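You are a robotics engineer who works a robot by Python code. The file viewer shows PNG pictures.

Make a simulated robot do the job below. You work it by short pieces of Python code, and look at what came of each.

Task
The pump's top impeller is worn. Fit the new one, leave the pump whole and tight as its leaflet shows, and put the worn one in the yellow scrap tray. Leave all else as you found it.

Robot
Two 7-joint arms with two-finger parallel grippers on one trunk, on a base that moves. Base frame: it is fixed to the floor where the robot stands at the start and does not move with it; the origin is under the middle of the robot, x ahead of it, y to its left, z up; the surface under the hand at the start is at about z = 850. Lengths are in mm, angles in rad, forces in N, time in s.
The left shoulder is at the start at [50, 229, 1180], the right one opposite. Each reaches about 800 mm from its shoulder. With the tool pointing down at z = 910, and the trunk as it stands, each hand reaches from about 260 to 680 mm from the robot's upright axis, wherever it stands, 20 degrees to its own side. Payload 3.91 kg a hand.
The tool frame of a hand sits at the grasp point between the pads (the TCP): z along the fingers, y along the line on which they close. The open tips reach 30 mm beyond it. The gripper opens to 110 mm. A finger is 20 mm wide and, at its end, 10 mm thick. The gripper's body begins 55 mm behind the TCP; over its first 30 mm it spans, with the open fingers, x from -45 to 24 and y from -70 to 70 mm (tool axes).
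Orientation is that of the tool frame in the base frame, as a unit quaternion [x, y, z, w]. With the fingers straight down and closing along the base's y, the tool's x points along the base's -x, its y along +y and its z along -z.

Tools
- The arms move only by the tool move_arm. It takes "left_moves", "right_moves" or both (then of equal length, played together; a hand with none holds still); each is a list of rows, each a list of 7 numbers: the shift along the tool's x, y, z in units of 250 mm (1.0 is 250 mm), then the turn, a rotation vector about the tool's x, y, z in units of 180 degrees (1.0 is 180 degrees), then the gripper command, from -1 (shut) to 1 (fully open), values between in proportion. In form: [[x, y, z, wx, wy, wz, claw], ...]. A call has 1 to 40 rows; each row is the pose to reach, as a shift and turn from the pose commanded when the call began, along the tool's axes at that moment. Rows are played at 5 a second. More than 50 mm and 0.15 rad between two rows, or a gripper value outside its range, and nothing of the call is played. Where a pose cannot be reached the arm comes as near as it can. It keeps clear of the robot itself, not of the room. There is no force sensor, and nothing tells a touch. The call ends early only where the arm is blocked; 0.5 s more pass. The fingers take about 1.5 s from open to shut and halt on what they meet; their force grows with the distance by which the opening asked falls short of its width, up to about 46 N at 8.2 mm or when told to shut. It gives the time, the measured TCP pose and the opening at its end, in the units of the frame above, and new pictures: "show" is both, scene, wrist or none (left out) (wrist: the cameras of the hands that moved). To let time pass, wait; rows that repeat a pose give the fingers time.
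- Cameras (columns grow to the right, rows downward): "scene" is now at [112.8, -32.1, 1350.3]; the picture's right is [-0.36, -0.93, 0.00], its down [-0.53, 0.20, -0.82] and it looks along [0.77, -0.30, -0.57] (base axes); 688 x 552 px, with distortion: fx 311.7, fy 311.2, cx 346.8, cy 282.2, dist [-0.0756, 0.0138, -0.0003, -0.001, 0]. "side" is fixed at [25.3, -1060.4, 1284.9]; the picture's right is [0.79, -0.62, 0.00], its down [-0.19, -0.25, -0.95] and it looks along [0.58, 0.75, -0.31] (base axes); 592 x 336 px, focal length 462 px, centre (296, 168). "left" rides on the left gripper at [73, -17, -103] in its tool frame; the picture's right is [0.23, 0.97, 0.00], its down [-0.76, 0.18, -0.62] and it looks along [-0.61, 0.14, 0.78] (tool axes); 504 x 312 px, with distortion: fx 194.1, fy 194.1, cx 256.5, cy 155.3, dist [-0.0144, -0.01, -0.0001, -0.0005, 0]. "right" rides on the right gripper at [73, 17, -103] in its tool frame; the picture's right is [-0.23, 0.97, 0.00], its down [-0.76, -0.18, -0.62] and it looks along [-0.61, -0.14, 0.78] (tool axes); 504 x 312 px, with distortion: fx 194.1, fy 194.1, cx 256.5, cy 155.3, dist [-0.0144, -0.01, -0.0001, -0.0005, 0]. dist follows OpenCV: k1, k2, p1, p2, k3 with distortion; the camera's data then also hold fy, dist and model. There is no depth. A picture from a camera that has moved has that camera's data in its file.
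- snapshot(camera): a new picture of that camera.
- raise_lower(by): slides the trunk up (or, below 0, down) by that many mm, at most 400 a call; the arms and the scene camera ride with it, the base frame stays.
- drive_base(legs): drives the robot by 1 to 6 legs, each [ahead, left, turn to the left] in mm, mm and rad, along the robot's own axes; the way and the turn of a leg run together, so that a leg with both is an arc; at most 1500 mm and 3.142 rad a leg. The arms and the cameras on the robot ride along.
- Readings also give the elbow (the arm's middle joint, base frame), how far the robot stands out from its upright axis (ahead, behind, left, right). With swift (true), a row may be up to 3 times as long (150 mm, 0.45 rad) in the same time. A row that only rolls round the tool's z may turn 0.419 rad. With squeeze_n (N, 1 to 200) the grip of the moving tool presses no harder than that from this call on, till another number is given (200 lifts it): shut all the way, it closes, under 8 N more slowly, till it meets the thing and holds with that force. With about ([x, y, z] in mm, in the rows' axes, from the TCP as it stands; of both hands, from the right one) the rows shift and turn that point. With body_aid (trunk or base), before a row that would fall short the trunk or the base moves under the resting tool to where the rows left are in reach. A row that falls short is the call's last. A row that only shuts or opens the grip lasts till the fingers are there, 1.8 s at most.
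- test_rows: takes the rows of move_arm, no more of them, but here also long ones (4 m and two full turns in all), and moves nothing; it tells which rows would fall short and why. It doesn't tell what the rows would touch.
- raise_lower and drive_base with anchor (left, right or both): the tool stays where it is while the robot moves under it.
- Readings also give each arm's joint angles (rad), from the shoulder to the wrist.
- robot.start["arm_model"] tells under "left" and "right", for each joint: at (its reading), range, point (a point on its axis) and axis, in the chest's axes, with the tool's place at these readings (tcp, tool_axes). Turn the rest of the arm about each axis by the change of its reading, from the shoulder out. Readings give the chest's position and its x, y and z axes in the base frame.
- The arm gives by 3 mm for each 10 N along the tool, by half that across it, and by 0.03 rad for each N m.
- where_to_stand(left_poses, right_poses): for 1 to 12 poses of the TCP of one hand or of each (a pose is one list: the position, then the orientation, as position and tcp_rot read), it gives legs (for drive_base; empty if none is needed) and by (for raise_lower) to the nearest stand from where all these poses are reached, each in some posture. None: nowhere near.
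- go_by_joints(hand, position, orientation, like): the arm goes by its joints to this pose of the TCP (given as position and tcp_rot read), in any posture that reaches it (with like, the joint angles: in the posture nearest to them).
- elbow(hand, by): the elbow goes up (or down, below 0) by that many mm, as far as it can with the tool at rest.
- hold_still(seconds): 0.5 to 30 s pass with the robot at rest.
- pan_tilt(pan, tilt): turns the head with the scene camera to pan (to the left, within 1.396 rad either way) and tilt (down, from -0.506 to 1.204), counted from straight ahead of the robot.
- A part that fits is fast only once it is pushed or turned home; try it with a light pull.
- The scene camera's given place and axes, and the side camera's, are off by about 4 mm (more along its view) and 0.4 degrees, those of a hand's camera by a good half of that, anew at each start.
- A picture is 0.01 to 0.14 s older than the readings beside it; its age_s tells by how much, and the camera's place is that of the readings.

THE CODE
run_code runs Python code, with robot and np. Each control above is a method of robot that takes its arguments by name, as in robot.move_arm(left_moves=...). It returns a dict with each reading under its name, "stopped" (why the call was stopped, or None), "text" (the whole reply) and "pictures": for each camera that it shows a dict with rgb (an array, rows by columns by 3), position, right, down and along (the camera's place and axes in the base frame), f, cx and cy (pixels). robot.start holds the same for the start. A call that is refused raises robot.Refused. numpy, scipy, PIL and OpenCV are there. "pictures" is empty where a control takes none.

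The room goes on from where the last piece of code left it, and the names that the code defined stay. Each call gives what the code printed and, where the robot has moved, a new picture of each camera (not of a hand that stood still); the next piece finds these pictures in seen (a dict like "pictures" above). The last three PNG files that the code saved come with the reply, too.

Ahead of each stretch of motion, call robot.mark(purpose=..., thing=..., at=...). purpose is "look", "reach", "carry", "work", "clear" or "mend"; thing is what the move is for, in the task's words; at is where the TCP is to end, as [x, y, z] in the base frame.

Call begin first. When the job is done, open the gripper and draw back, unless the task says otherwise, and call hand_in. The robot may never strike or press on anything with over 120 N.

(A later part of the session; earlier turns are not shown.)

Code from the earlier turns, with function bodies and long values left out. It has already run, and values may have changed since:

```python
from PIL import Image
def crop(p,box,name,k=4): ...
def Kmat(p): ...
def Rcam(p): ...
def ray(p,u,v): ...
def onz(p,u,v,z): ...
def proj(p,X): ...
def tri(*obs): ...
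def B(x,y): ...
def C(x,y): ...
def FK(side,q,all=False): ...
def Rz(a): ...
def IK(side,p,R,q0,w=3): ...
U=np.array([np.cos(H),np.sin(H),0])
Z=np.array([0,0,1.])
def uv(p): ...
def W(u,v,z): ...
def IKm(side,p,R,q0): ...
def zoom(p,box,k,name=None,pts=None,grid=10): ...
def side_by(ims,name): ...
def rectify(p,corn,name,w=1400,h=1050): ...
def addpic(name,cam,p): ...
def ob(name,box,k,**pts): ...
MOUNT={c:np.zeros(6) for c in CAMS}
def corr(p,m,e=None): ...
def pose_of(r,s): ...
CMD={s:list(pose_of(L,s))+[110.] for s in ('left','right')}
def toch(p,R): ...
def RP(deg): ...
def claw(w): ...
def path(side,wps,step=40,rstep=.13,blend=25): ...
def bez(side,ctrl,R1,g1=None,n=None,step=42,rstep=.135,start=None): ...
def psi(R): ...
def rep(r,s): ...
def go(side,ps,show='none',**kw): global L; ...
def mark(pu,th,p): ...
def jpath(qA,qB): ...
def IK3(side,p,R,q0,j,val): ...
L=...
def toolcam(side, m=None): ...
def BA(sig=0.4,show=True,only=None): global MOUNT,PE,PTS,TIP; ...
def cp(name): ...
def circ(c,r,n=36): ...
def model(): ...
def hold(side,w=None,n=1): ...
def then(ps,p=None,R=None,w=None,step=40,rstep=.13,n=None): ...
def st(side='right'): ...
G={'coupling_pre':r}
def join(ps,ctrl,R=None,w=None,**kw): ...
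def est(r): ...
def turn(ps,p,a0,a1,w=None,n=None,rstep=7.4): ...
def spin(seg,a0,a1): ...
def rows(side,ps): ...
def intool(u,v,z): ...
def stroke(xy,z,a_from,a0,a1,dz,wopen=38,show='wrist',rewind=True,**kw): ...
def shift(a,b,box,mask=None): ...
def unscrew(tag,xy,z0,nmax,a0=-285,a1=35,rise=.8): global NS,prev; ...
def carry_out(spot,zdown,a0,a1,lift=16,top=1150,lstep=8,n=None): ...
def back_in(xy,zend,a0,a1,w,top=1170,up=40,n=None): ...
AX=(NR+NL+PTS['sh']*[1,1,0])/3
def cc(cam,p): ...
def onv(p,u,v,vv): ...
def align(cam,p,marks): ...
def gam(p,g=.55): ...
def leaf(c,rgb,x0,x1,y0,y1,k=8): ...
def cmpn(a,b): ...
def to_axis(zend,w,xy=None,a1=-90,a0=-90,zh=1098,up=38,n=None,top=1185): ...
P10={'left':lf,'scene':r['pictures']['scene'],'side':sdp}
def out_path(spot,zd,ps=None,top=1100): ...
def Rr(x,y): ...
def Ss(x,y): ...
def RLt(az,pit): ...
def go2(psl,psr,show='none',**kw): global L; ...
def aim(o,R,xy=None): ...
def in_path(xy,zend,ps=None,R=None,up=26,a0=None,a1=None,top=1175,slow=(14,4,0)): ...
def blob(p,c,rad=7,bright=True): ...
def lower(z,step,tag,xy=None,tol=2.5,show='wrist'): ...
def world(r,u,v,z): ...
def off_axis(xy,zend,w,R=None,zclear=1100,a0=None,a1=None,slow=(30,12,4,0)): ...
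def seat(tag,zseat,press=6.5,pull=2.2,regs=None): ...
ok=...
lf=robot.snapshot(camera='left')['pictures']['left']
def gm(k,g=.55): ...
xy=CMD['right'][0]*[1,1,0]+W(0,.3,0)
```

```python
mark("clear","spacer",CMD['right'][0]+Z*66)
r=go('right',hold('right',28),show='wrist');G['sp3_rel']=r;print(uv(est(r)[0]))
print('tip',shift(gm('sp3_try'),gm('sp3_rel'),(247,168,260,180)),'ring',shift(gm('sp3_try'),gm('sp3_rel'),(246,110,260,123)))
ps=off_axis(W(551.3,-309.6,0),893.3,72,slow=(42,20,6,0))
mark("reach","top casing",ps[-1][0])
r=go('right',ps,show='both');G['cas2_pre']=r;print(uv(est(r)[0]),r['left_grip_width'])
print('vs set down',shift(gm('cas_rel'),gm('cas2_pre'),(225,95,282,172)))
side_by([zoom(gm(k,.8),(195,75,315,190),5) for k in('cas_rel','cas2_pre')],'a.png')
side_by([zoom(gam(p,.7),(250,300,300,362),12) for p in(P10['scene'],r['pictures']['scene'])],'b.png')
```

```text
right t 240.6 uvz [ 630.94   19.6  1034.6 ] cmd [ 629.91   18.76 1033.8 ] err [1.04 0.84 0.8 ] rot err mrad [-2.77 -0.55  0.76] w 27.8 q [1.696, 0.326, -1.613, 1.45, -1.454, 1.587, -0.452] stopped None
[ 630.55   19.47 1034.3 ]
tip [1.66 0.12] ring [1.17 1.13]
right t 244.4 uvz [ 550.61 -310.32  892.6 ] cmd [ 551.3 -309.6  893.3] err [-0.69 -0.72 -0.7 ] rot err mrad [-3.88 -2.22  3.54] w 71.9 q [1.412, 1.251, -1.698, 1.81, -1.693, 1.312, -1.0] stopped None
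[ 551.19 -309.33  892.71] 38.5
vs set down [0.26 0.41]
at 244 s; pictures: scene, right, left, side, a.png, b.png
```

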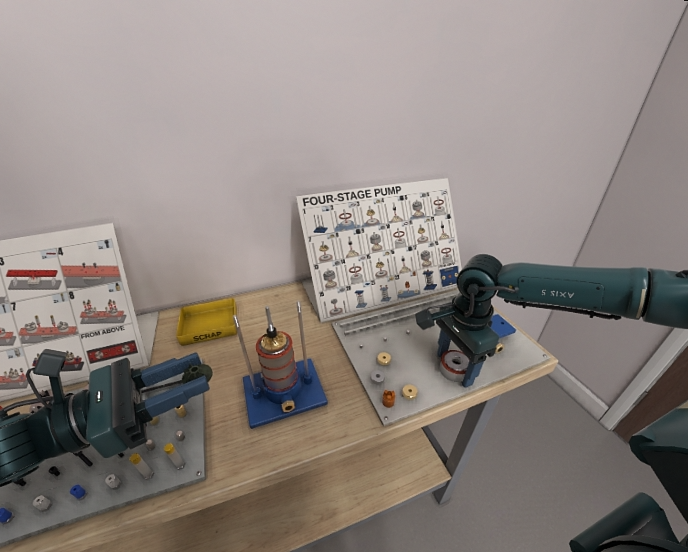

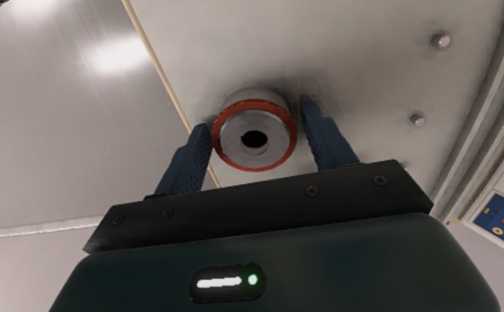

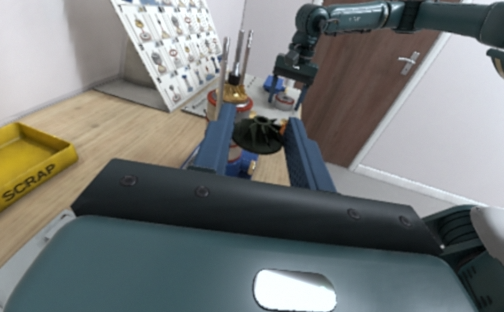

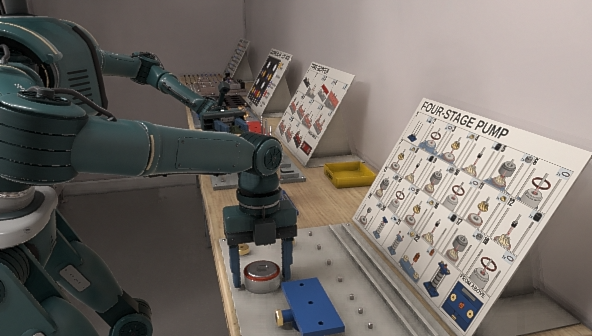

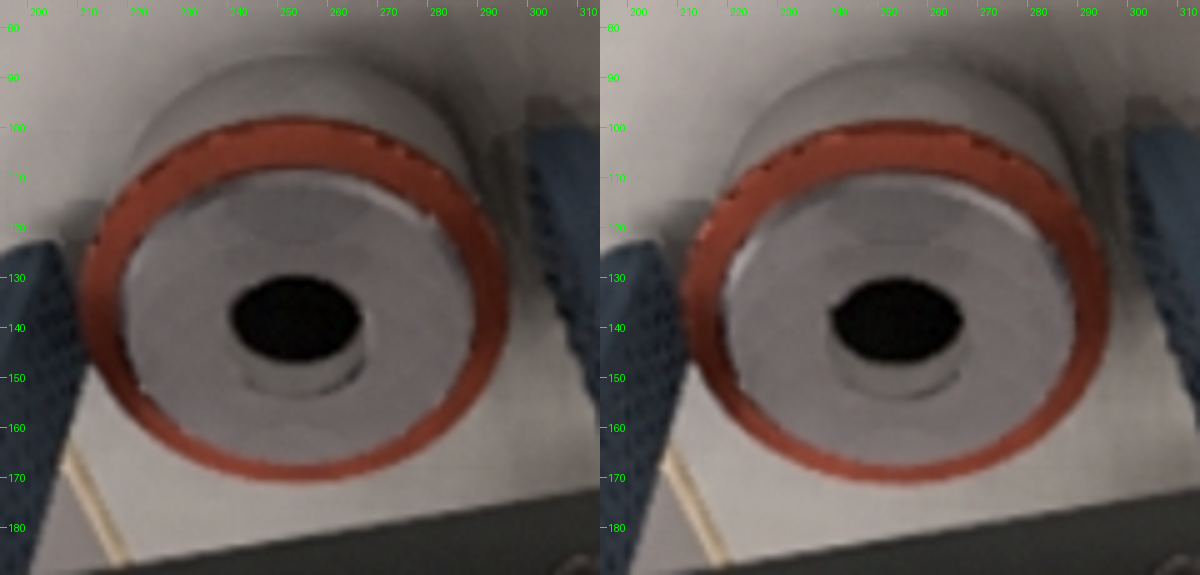

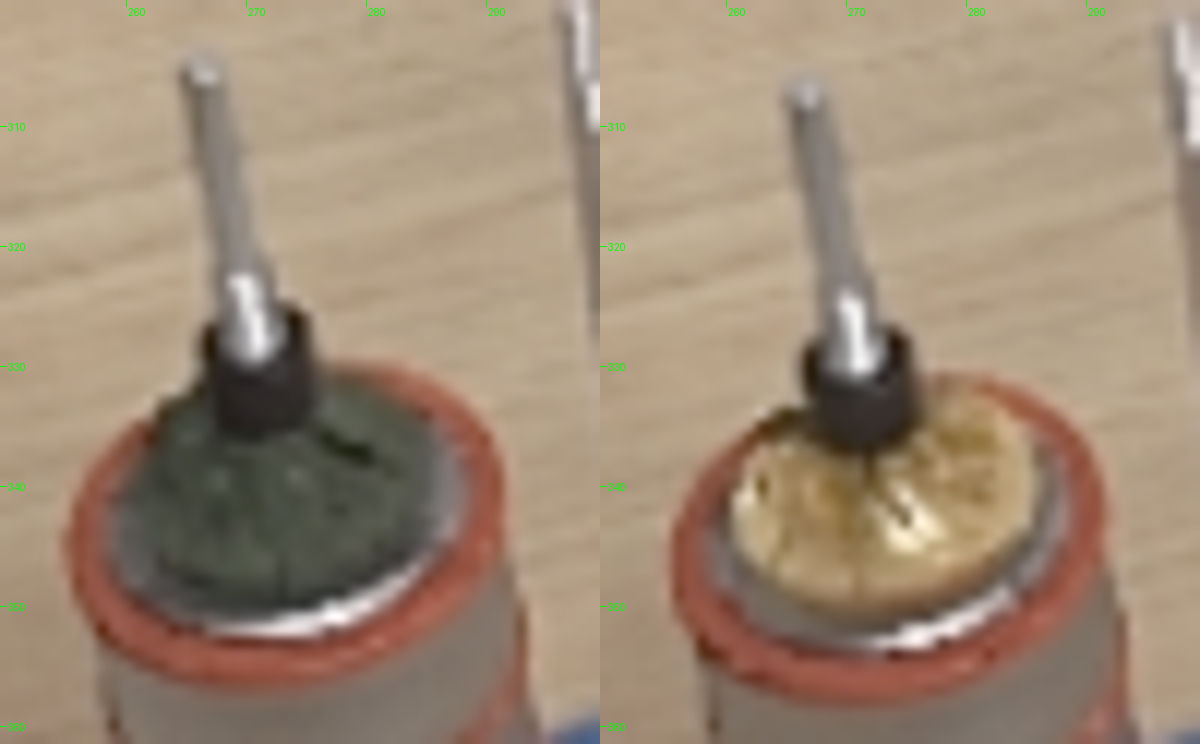

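```python
r=go('right',hold('right',0),show='wrist');G['cas2_grip']=r;print(uv(est(r)[0]))
d=shift(gm('cas_pull'),gm('cas2_grip'),(212,97,296,126));print('vs first grip',d)
oC=intool(253.2+d[0],141.8+d[1],5.2);print(oC)
xy=aim(oC,RP(-90))+W(-.4,0,0);print(uv(xy))
mark("carry","top casing",xy+Z*1018)
ps=in_path(xy,1103,up=30,slow=(12,0))
print([np.round(uv(x[0])).tolist() for x in ps[4:]])
r=go('right',ps,show='wrist');G['cas2_hover']=r;pe,Re=est(r);print(uv(pe),r['left_grip_width'])
print('in hand',shift(gm('cas2_grip'),gm('cas2_hover'),(225,100,285,126)))
if np.linalg.norm((pe-xy)[:2])<3:
    lower(1050,14,'cas2_in1');lower(1028.5,6,'cas2_in2')
    for nm,box in dict(ring=(225,100,285,126),tip=(246,172,260,184),rod=(217,85,235,101),low=(240,72,275,84)).items(): print(nm,shift(gm('cas_pull'),gm('cas2_in2'),box))
    lf=robot.snapshot(camera='left')['pictures']['left']
    side_by([zoom(gm(k,.7),(195,65,315,190),5) for k in('cas_pull','cas2_in2')]+[zoom(gam(lf,.8),(195,50,270,120),9)],'a.png')
```

```text
right t 245.5 uvz [ 550.56 -310.45  892.4 ] cmd [ 551.3 -309.6  893.3] err [-0.74 -0.85 -0.9 ] rot err mrad [-3.88 -2.22  3.54] w 58.7 q [1.41, 1.251, -1.7, 1.808, -1.693, 1.311, -1.0] stopped None
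[ 551.15 -309.51  892.51]
vs first grip [-0.1  0.3]
[-1.5 -0.6  5.2]
[630.17  19.89   0.  ]
[[559.0, -277.0, 1034.0], [565.0, -253.0, 1064.0], [572.0, -223.0, 1089.0], [580.0, -191.0, 1109.0], [588.0, -156.0, 1125.0], [597.0, -119.0, 1136.0], [606.0, -82.0, 1143.0], [615.0, -44.0, 1145.0], [624.0, -6.0, 1140.0], [630.0, 20.0, 1115.0], [630.0, 20.0, 1103.0]]
right t 249.0 uvz [ 630.43   19.28 1101.8 ] cmd [ 630.17   19.89 1103.  ] err [ 0.26 -0.61 -1.2 ] rot err mrad [ 2.22 -3.88  3.54] w 58.7 q [1.81, 0.309, -1.559, 1.391, -1.36, 1.691, -0.48] stopped None
[ 630.17   19.78 1101.65] 38.5
in hand [-0.25  0.2 ]
right t 250.2 uvz [ 631.15   19.36 1050.4 ] cmd [ 630.17   19.89 1050.  ] err [ 0.98 -0.53  0.4 ] rot err mrad [ 2.22 -3.88  3.54] w 58.7 q [1.728, 0.323, -1.602, 1.436, -1.426, 1.607, -0.464] stopped None
est [ 630.72   19.28 1050.37] left w 38.5
right t 251.4 uvz [ 629.73   18.88 1028.2 ] cmd [ 630.17   19.89 1028.5 ] err [-0.44 -1.01 -0.3 ] rot err mrad [ 1.66 -1.11  3.54] w 58.7 q [1.695, 0.328, -1.621, 1.45, -1.454, 1.573, -0.457] stopped None
est [ 630.25   19.08 1027.89] left w 38.5
ring [-0.09  0.29]
tip [-0.7  0.2]
rod [-0.89  2.11]
low [0.29 1.07]
at 251 s; pictures: scene, right, left, side, a.png
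```

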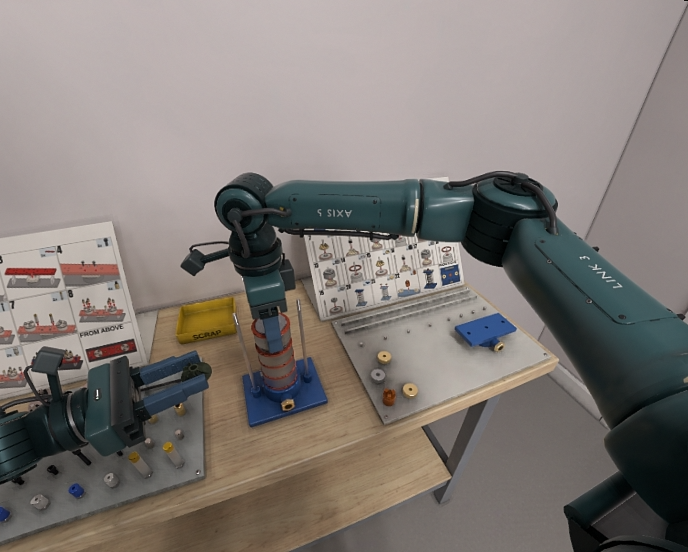

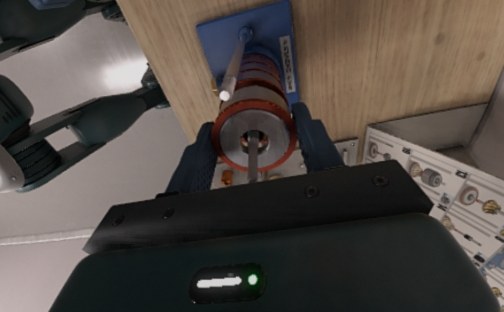

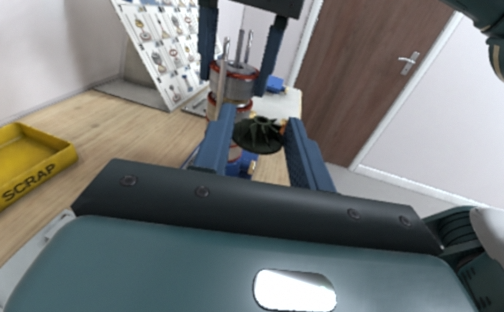

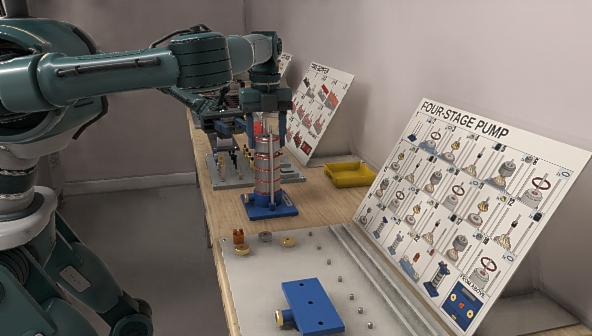

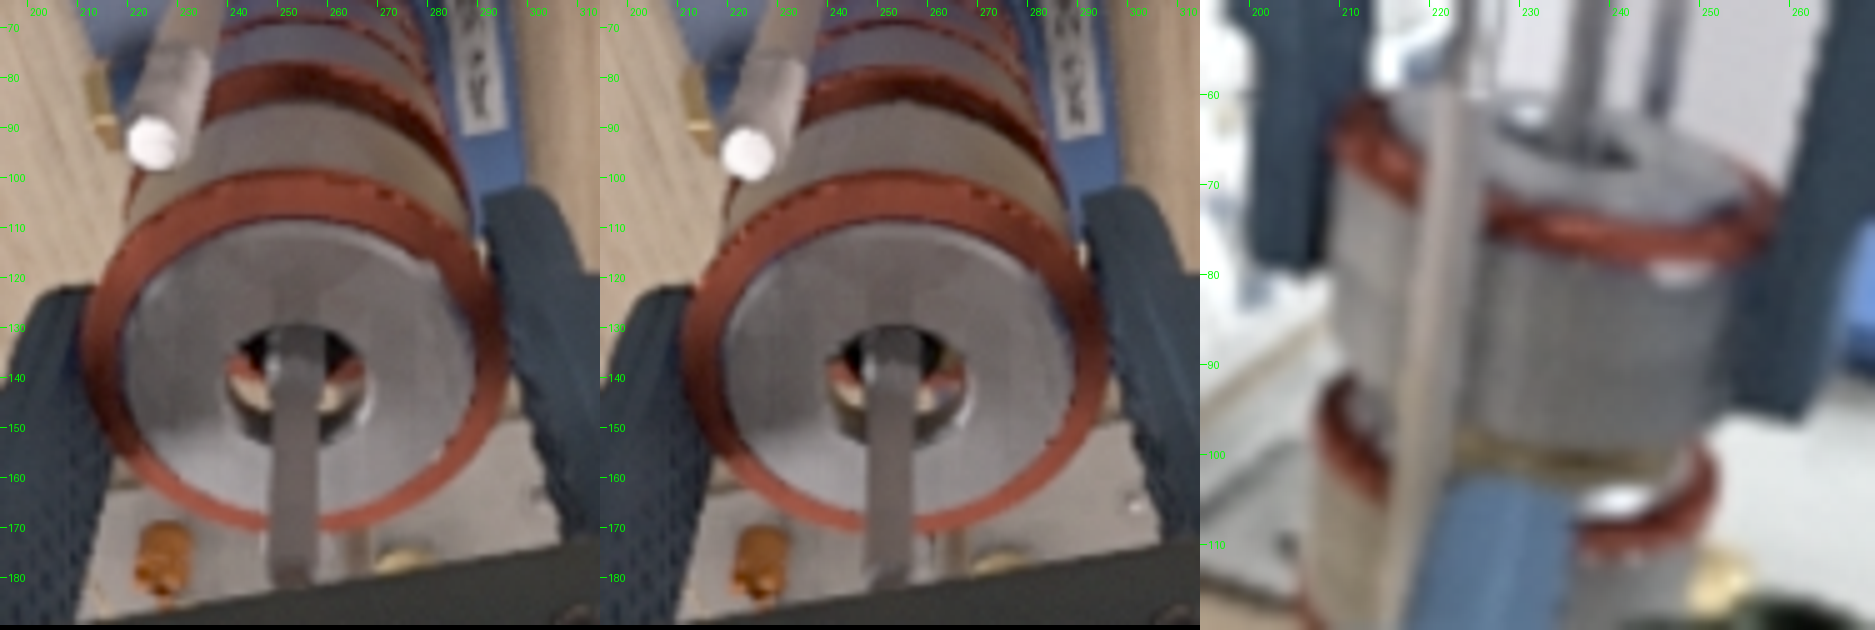

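```python
xy=CMD['right'][0]*[1,1,0]+W(-.3,-.4,0)
mark("work","top casing",xy+Z*1017.7)
lower(1009.5,2.7,'cas2_press',xy);zs=est(L)[0][2]
lf1=robot.snapshot(camera='left')['pictures']['left']
def cmpc(a,b): print(a,b,*[(nm,shift(gm(a),gm(b),box)) for nm,box in dict(ring=(228,95,285,126),rod=(211,98,230,118),low=(240,76,275,90),hole=(236,126,270,140)).items()])
cmpc('cas_grip','cas2_press')
side_by([zoom(gm(k,.7),(195,65,315,190),5) for k in('cas_grip','cas2_press')]+[zoom(gam(lf1,.8),(195,50,270,120),9)],'a.png')
```

```text
right t 253.2 uvz [ 629.99   18.77 1016.8 ] cmd [ 629.87   19.49 1009.5 ] err [ 0.12 -0.72  7.3 ] rot err mrad [ 3.88 -4.99  3.54] w 58.7 q [1.674, 0.328, -1.632, 1.456, -1.475, 1.552, -0.454] stopped None
est [ 630.46   19.08 1016.68] left w 38.5
cas_grip cas2_press ('ring', array([0.63, 0.39])) ('rod', array([ 1.34, -0.05])) ('low', array([0.5, 0. ])) ('hole', array([0.16, 0.25]))
at 253 s; pictures: scene, right, left, side, a.png
```

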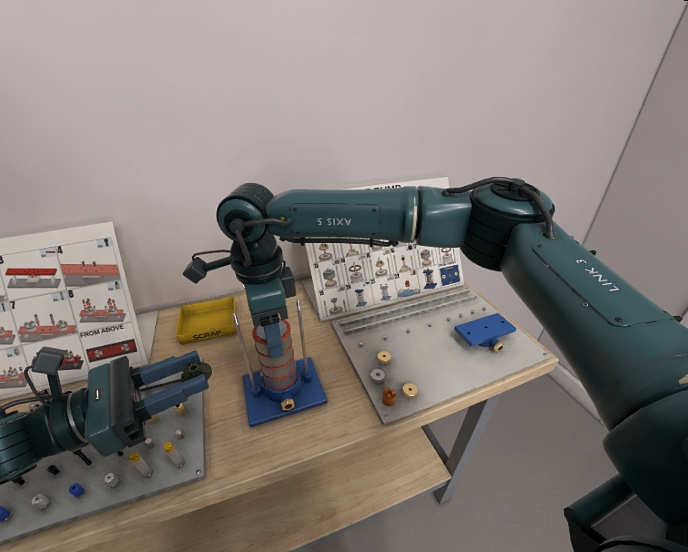

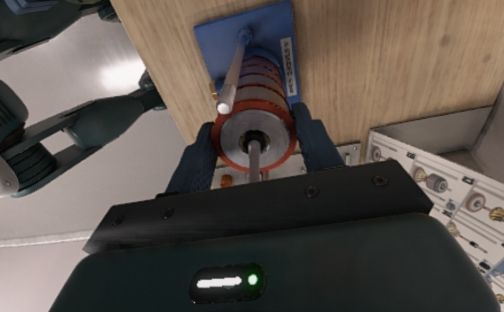

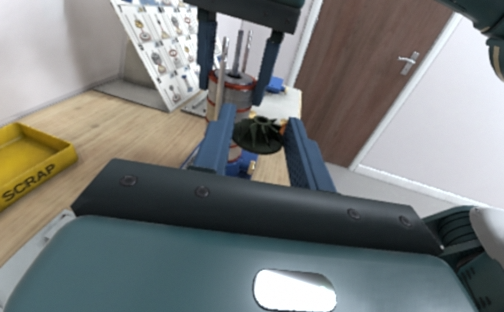

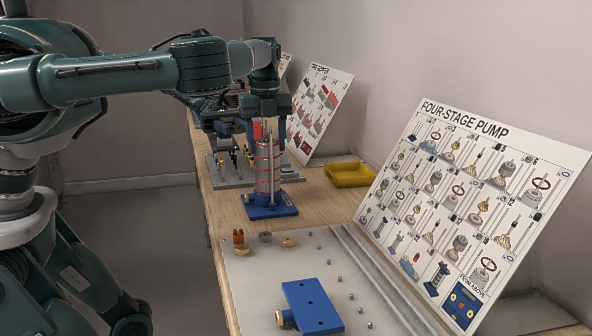

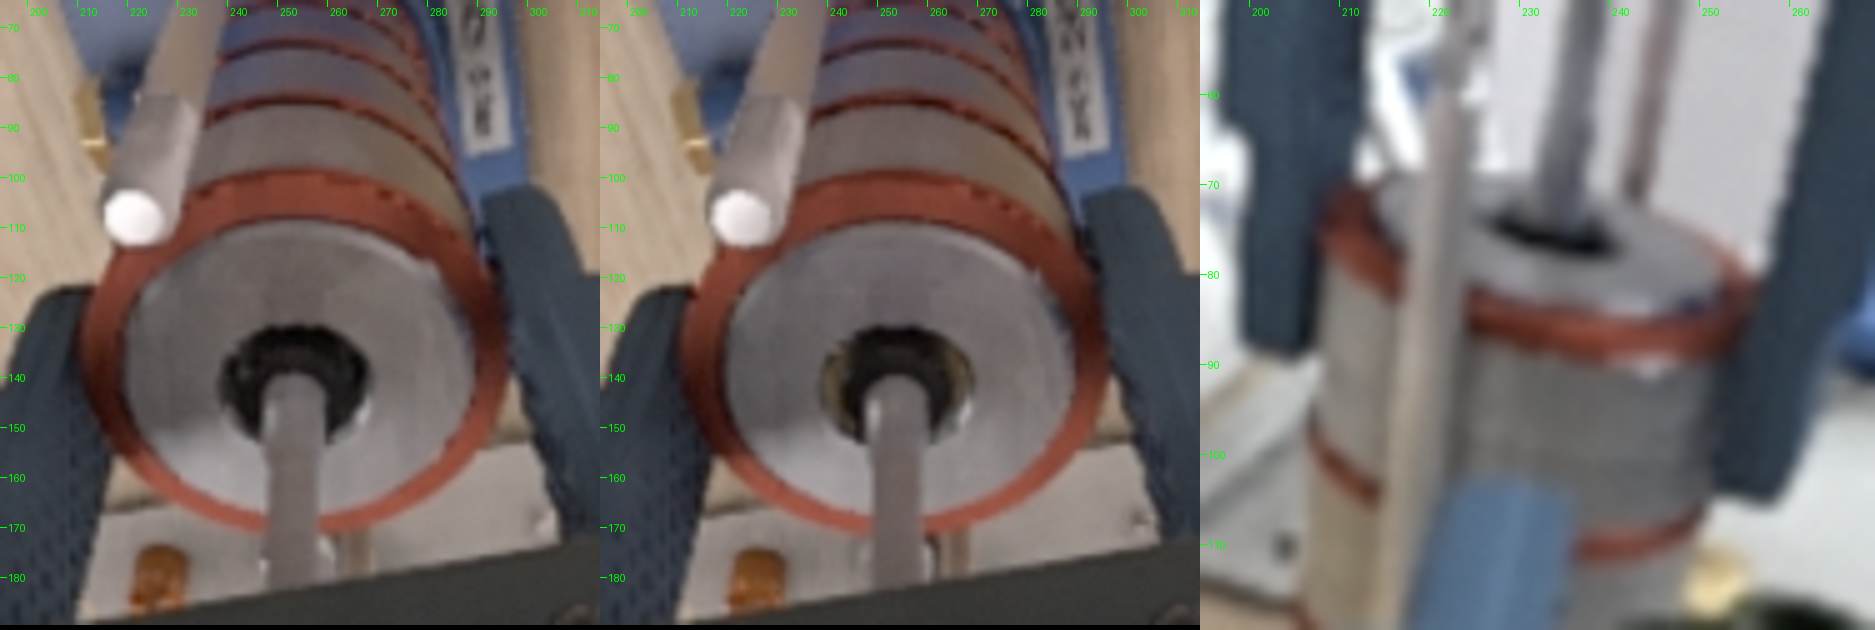

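```python
lower(1018.8,3.2,'cas2_try');cmpc('cas2_press','cas2_try')
d=shift(gm('cas2_press'),gm('cas2_try'),(211,98,230,118))
if d[1]>-.8:
    mark("clear","top casing",CMD['right'][0]+Z*82)
    r=go('right',hold('right',72),show='wrist');G['cas2_rel']=r;print(uv(est(r)[0]));cmpc('cas2_try','cas2_rel')
    w1=world(G['sn_rel'],253.2,128.6,870.5);w2=world(G['sn_down'],253.3,128.1,870.5);print(uv(w1),uv(w2))
    xyN=(w1+w2)/2*[1,1,0]
    ps=off_axis(xyN+W(-.5,0,0),891,36)
    print([np.round(uv(x[0])).tolist() for x in ps[2:]])
    mark("reach","shaft nut",ps[-1][0])
    r=go('right',ps,show='both');G['sn2_pre']=r;print(uv(est(r)[0]),r['left_grip_width'])
    side_by([zoom(gm(k,.8),(215,90,295,160),8) for k in('sn_down','sn2_pre')],'a.png')
    side_by([zoom(gam(p,.7),(245,295,300,375),10) for p in(G['sn_down']['pictures'].get('scene',G['sn_up']['pictures']['scene']),r['pictures']['scene'])],'b.png')
```

```text
right t 254.1 uvz [ 630.21   18.75 1017.6 ] cmd [ 629.87   19.49 1018.8 ] err [ 0.34 -0.73 -1.2 ] rot err mrad [2.77 0.55 0.76] w 58.7 q [1.677, 0.328, -1.628, 1.454, -1.468, 1.559, -0.454] stopped None
est [ 630.22   19.22 1017.63] left w 38.5
cas2_press cas2_try ('ring', array([-0.47, -0.11])) ('rod', array([-1.27, -0.83])) ('low', array([-0.18, -0.09])) ('hole', array([-0.27,  0.03]))
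at 254 s; pictures: scene, left, side
```

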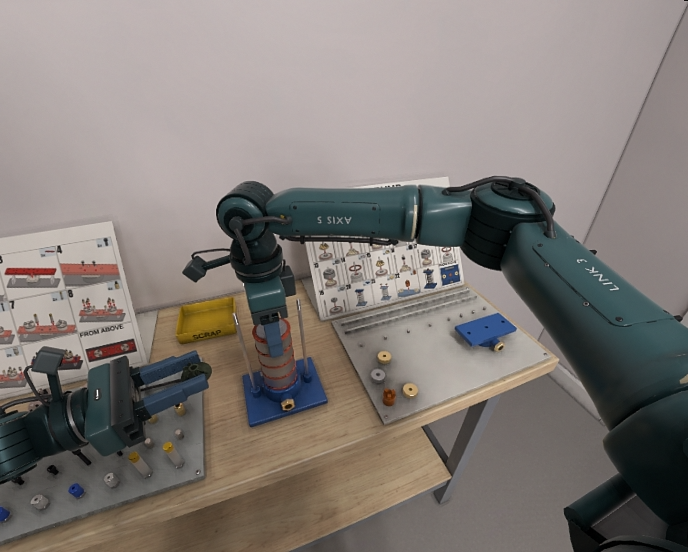

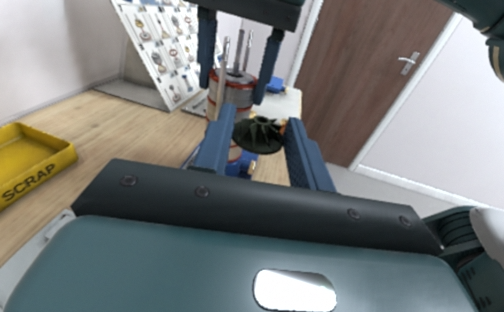

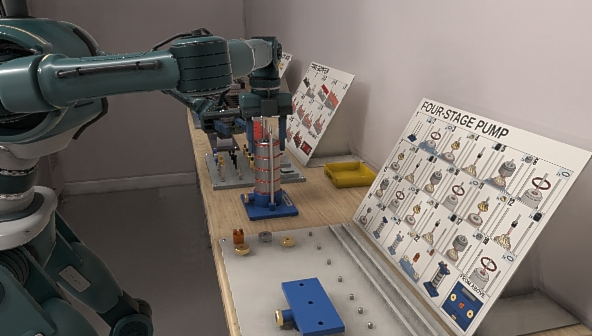

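```python
mark("clear","top casing",CMD['right'][0]+Z*82)
r=go('right',hold('right',72),show='wrist');G['cas2_rel']=r;print(uv(est(r)[0]));cmpc('cas2_try','cas2_rel')
w1=world(G['sn_rel'],253.2,128.6,870.5);w2=world(G['sn_down'],253.3,128.1,870.5);print(uv(w1),uv(w2))
xyN=(w1+w2)/2*[1,1,0]
ps=off_axis(xyN+W(-.5,0,0),891,36)
print([np.round(uv(x[0])).tolist() for x in ps[2:]])
mark("reach","shaft nut",ps[-1][0])
r=go('right',ps,show='both');G['sn2_pre']=r;print(uv(est(r)[0]),r['left_grip_width'])
side_by([zoom(gm(k,.8),(215,90,295,160),8) for k in('sn_down','sn2_pre')],'a.png')
side_by([zoom(gam(p,.7),(245,295,300,375),10) for p in(G['sn_up']['pictures']['scene'],r['pictures']['scene'])],'b.png')
```

```text
right t 254.7 uvz [ 629.61   19.15 1019.7 ] cmd [ 629.87   19.49 1018.8 ] err [-0.26 -0.33  0.9 ] rot err mrad [2.77 0.55 0.76] w 71.8 q [1.679, 0.328, -1.627, 1.452, -1.466, 1.56, -0.456] stopped None
[ 629.75   19.48 1019.34]
cas2_try cas2_rel ('ring', array([-0.1 , -1.58])) ('rod', array([ 0.36, -2.14])) ('low', array([-0.07, -0.77])) ('hole', array([-0.36, -1.94]))
[ 587.42 -156.56  870.5 ] [ 587.84 -158.38  870.5 ]
[[630.0, 19.0, 1100.0], [622.0, -12.0, 1119.0], [613.0, -51.0, 1116.0], [604.0, -87.0, 1101.0], [597.0, -116.0, 1074.0], [592.0, -137.0, 1039.0], [589.0, -149.0, 1001.0], [588.0, -156.0, 961.0], [587.0, -157.0, 921.0], [587.0, -157.0, 903.0], [587.0, -157.0, 895.0], [587.0, -157.0, 891.0]]
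right t 257.8 uvz [ 588.33 -158.08  890.3 ] cmd [ 587.13 -157.47  891.  ] err [ 1.2  -0.61 -0.7 ] rot err mrad [1.11 1.66 0.76] w 36.4 q [1.443, 0.853, -1.726, 1.77, -1.705, 1.342, -0.641] stopped None
[ 588.28 -158.4   891.04] 38.5
at 258 s; pictures: scene, right, left, side, a.png, b.png
```

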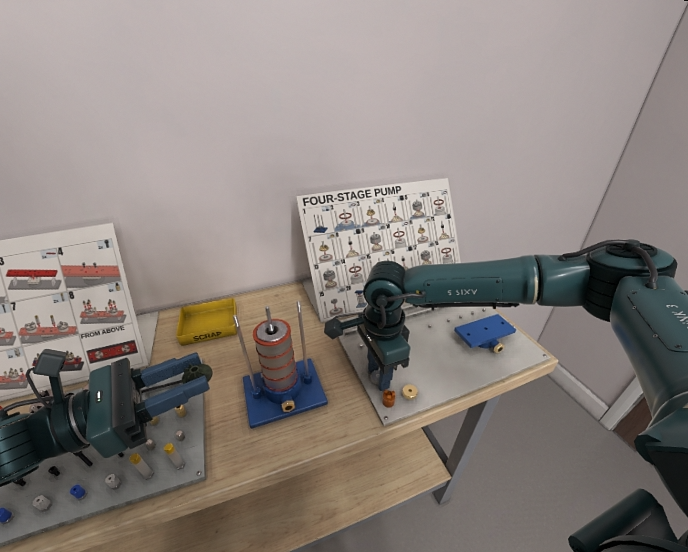

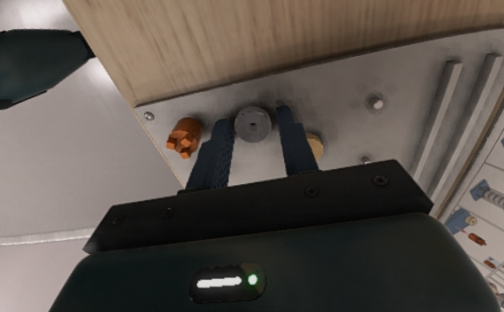

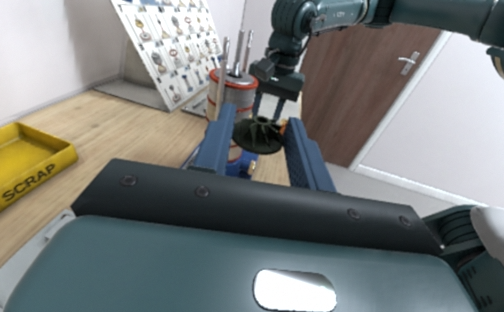

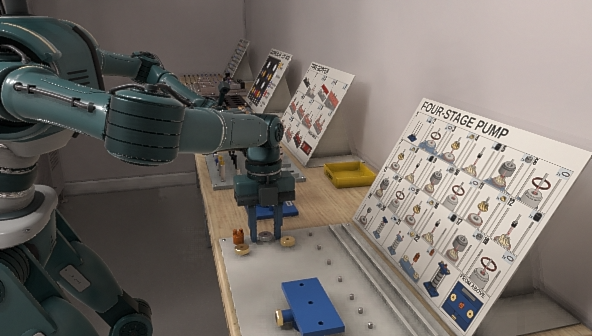

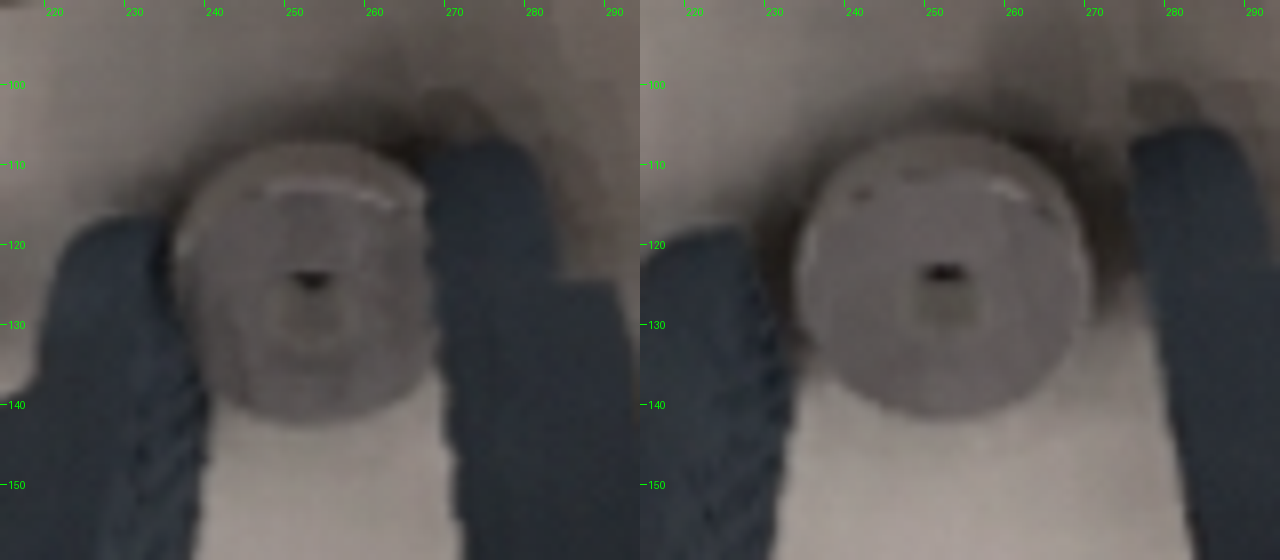

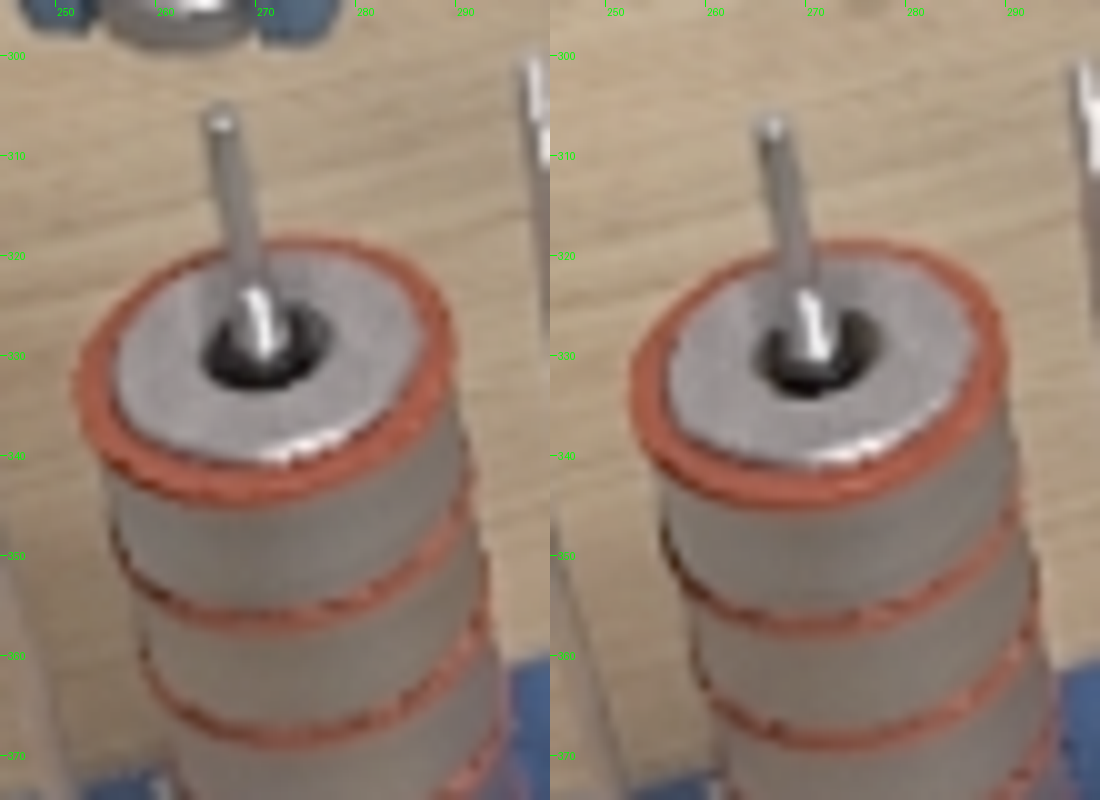

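```python
import inspect
ims=[zoom(gm(k),(200,70,310,190),4) for k in ['sn_pre','sn_s5','sn_up','sn_down','sn2_pre']]
side_by(ims,'a.png')
Image.fromarray(gm('sn2_pre')).resize((1008,624),Image.BICUBIC).save('b.png')
for k in ['sn_pre','sn_s1','sn_s2','sn_s3','sn_s4','sn_s5','sn_up','sn_down','sn2_pre']:
    print(k,uv(est(G[k])[0]).round(1),G[k]['right_grip_width'])
```

```text
sn_pre [ 630.    19.  1048.1] 35.5
sn_s1 [ 630.7   18.9 1049.2] 25.0
sn_s2 [ 630.4   17.9 1051.4] 23.8
sn_s3 [ 630.6   18.  1051.7] 23.8
sn_s4 [ 630.2   18.2 1051.9] 23.8
sn_s5 [ 629.7   18.4 1057.1] 23.8
sn_up [ 630.8   18.8 1111. ] 23.8
sn_down [ 588.1 -158.1  892.2] 23.8
sn2_pre [ 588.3 -158.4  891. ] 36.4
at 258 s; pictures: b.png
```

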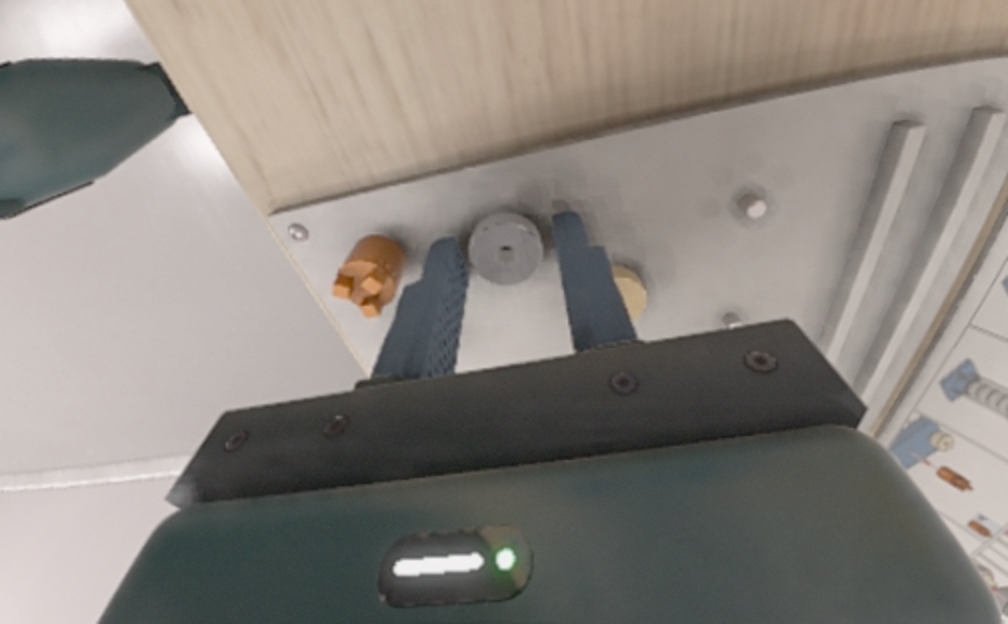

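View a.png

```text
The path a.png is not an absolute path, it should start with `/`. Maybe you meant /a.png?
```

```python
import os
print(os.getcwd())
ims=[zoom(gm(k),(220,95,290,160),5) for k in ['sn_pre','sn_s5','sn_up','sn2_pre']]
side_by(ims,'c.png')
print(G['sn_pre']['pictures'].keys(),G['sn_s5']['pictures'].keys())
```

```text
/workdir/runs/start0
dict_keys(['scene', 'right']) dict_keys(['right'])
at 258 s; pictures: c.png
```

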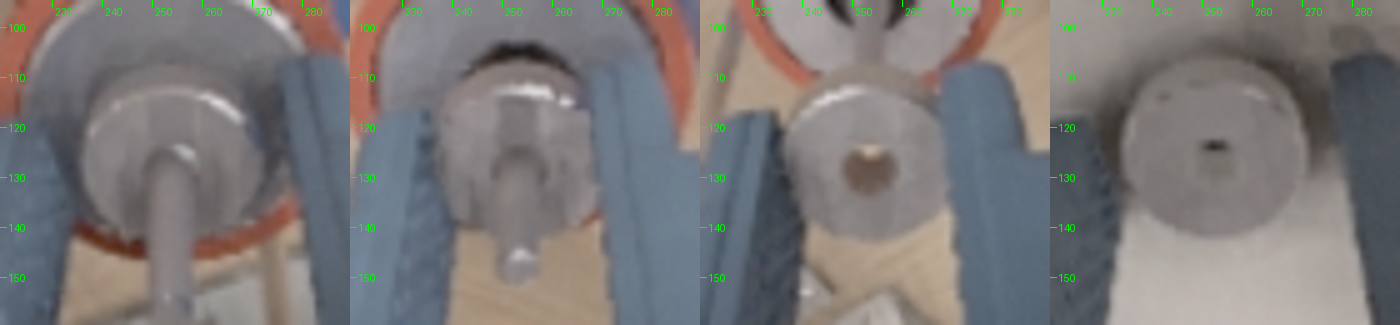

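```python
print(intool(253.4,128.6,21.5),intool(252.3,127.2,20.3), intool(253.4,128.6,20.3))
print(proj(toolcam('right',MOUNT['right']),[[0,0,20.3],[0,0,21.5],[0,0,33.3]]))
```

```text
[-0.47 -0.29 21.5 ] [ 1.58 -0.63 20.3 ] [ 0.22 -0.11 20.3 ]
[[253.62 128.82]
 [253.63 128.  ]
 [253.75 120.41]]
at 258 s; pictures: none, as the robot has not moved
```

```python
p=CMD['right'][0]+W(0,1.3,0)*[1,1,0]
mark('reach','shaft nut',p)
ps=then(st(),p,w=31,n=1);ps=then(ps,w=0)
r=go('right',ps[1:],show='wrist');G['sn2_grip']=r
print(uv(est(r)[0]),r['left_grip_width'])
c=toolcam('right',MOUNT['right'])
a=np.linspace(0,2*np.pi,36,endpoint=False)
def ring(x,y,z,r_): return proj(c,np.c_[x+r_*np.cos(a),y+r_*np.sin(a),np.full(36,z)])
side_by([zoom(gm('sn_up'),(225,100,285,155),9,pts=np.r_[ring(0,0,21,12.6),ring(0,0,21,4)]),zoom(gm('sn2_grip'),(225,100,285,155),9,pts=np.r_[ring(0,0,20.3,12.6),ring(0,0,20.3,4)])],'c.png')
```

```text
right t 258.5 uvz [ 588.25 -157.35  891.3 ] cmd [ 587.13 -156.17  891.  ] err [ 1.12 -1.19  0.3 ] rot err mrad [1.11 1.66 3.54] w 24.0 q [1.443, 0.852, -1.726, 1.773, -1.705, 1.342, -0.635] stopped None
[ 588.   -157.7   891.64] 38.5
at 259 s; pictures: scene, right, side, c.png
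```

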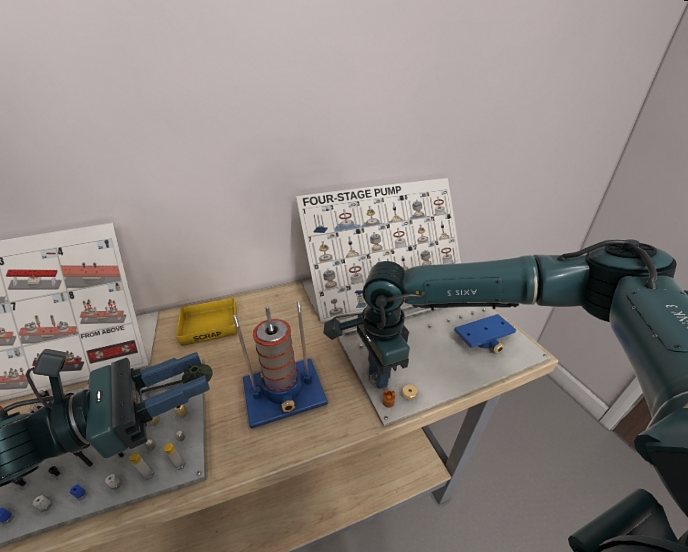

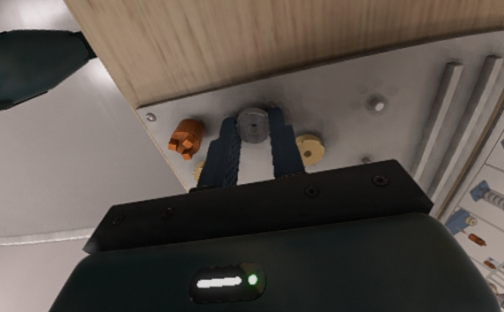

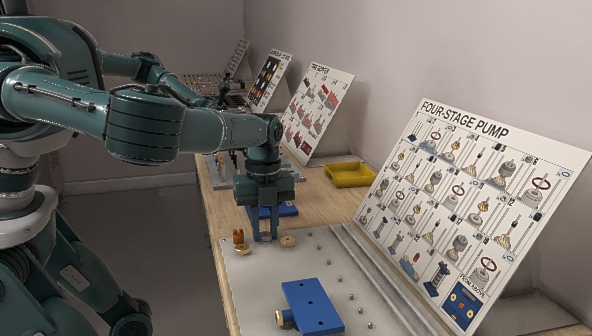

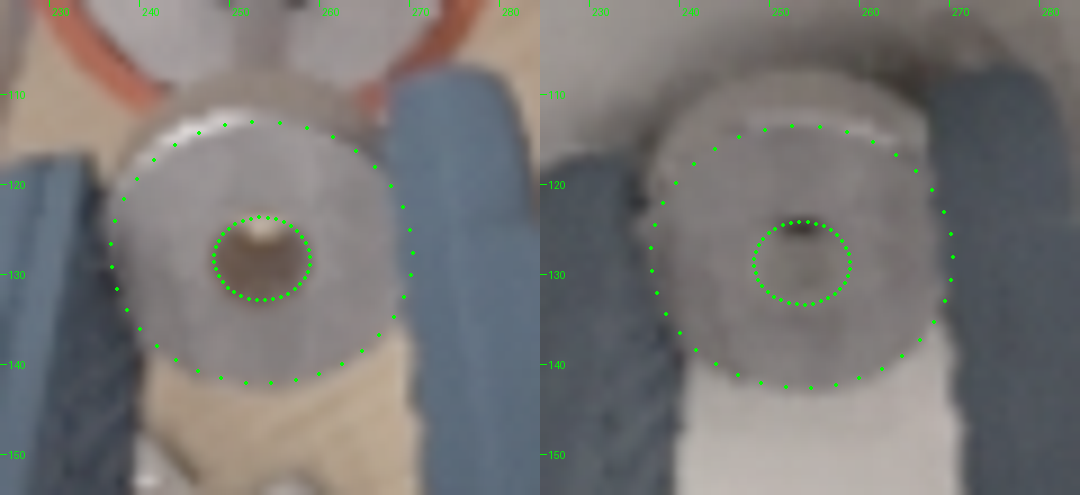

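```python
xy=AX+W(-.4,0,0)*[1,1,0]
ps=in_path(xy,1099,a0=-90,a1=38,slow=(12,3,0))
print(len(ps));print(robot.test_rows(right_moves=rows('right',ps))['text'][:400])
mark('carry','shaft nut',xy+Z*1099)
r=go('right',ps,show='wrist');G['sn2_hover']=r
print(uv(est(r)[0]),r['left_grip_width'])
lp=robot.snapshot(camera='left')['pictures']['left'];G['sn2_hover_left']=lp
pe,Re=est(r);print('nut bottom',uv(pe+Re@[0,0,33.8]))
side_by([zoom(gm('sn2_hover'),(215,70,295,155),7,pts=np.r_[ring(0,0,20.3,4),proj(cc('right',r['pictures']['right']),[AX+Z*1060.8])]),zoom(gam(lp),(205,0,285,85),7)],'c.png')
```

```text
20
every row is in reach
right t 262.8 uvz [ 630.96   17.22 1100.2 ] cmd [ 629.58   18.39 1099.  ] err [ 1.38 -1.17  1.2 ] rot err mrad [4.46 0.29 4.54] w 23.8 q [1.745, 0.314, -1.475, 1.4, -1.428, 1.742, -2.705] stopped None
[ 629.8    16.78 1100.27] 38.5
nut bottom [ 629.76   16.9  1066.47]
at 263 s; pictures: scene, right, side, c.png
```

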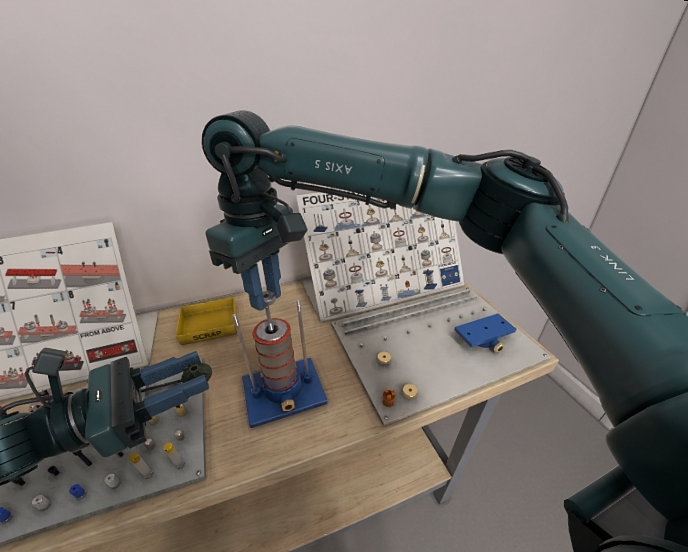

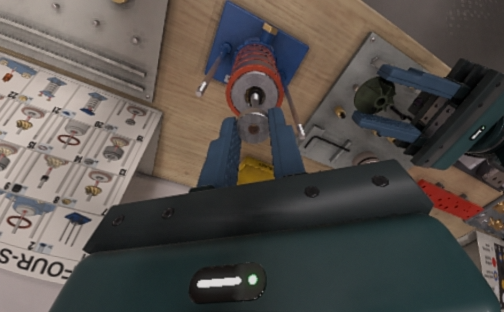

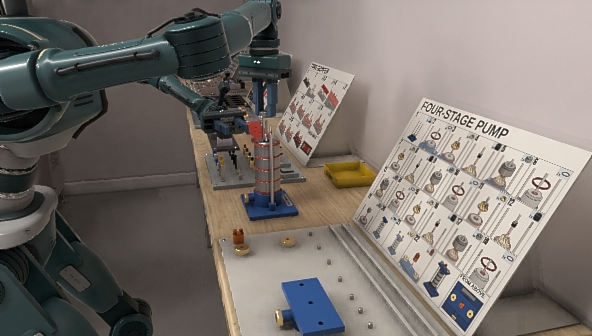

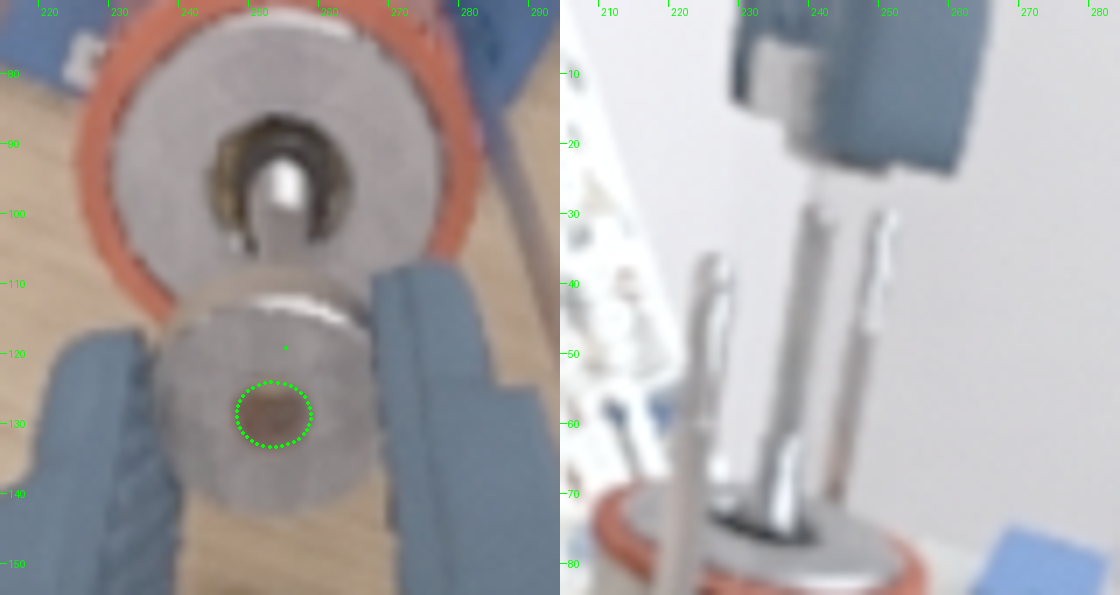

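```python
xyS=xy+W(0.1,1.3,0)*[1,1,0]
mark('carry','shaft nut',xyS+Z*1085)
ps=then(st(),xyS+Z*1096.5,n=1);ps=then(ps,xyS+Z*1086,step=3.6)
r=go('right',ps[1:],show='wrist');G['sn2_in1']=r
print(uv(est(r)[0]),r['left_grip_width'])
lp=robot.snapshot(camera='left')['pictures']['left']
side_by([zoom(gm('sn2_in1'),(215,70,295,155),7,pts=np.r_[ring(0,0,20.3,4)]),zoom(gam(lp),(205,0,285,85),7)],'c.png')
```

```text
right t 263.9 uvz [ 630.24   19.2  1085.9 ] cmd [ 629.68   19.69 1086.  ] err [ 0.57 -0.49 -0.1 ] rot err mrad [4.46 0.29 0.58] w 23.8 q [1.723, 0.314, -1.487, 1.41, -1.445, 1.719, -2.697] stopped None
[ 630.23   18.99 1086.37] 38.5
at 264 s; pictures: scene, right, side, c.png
```

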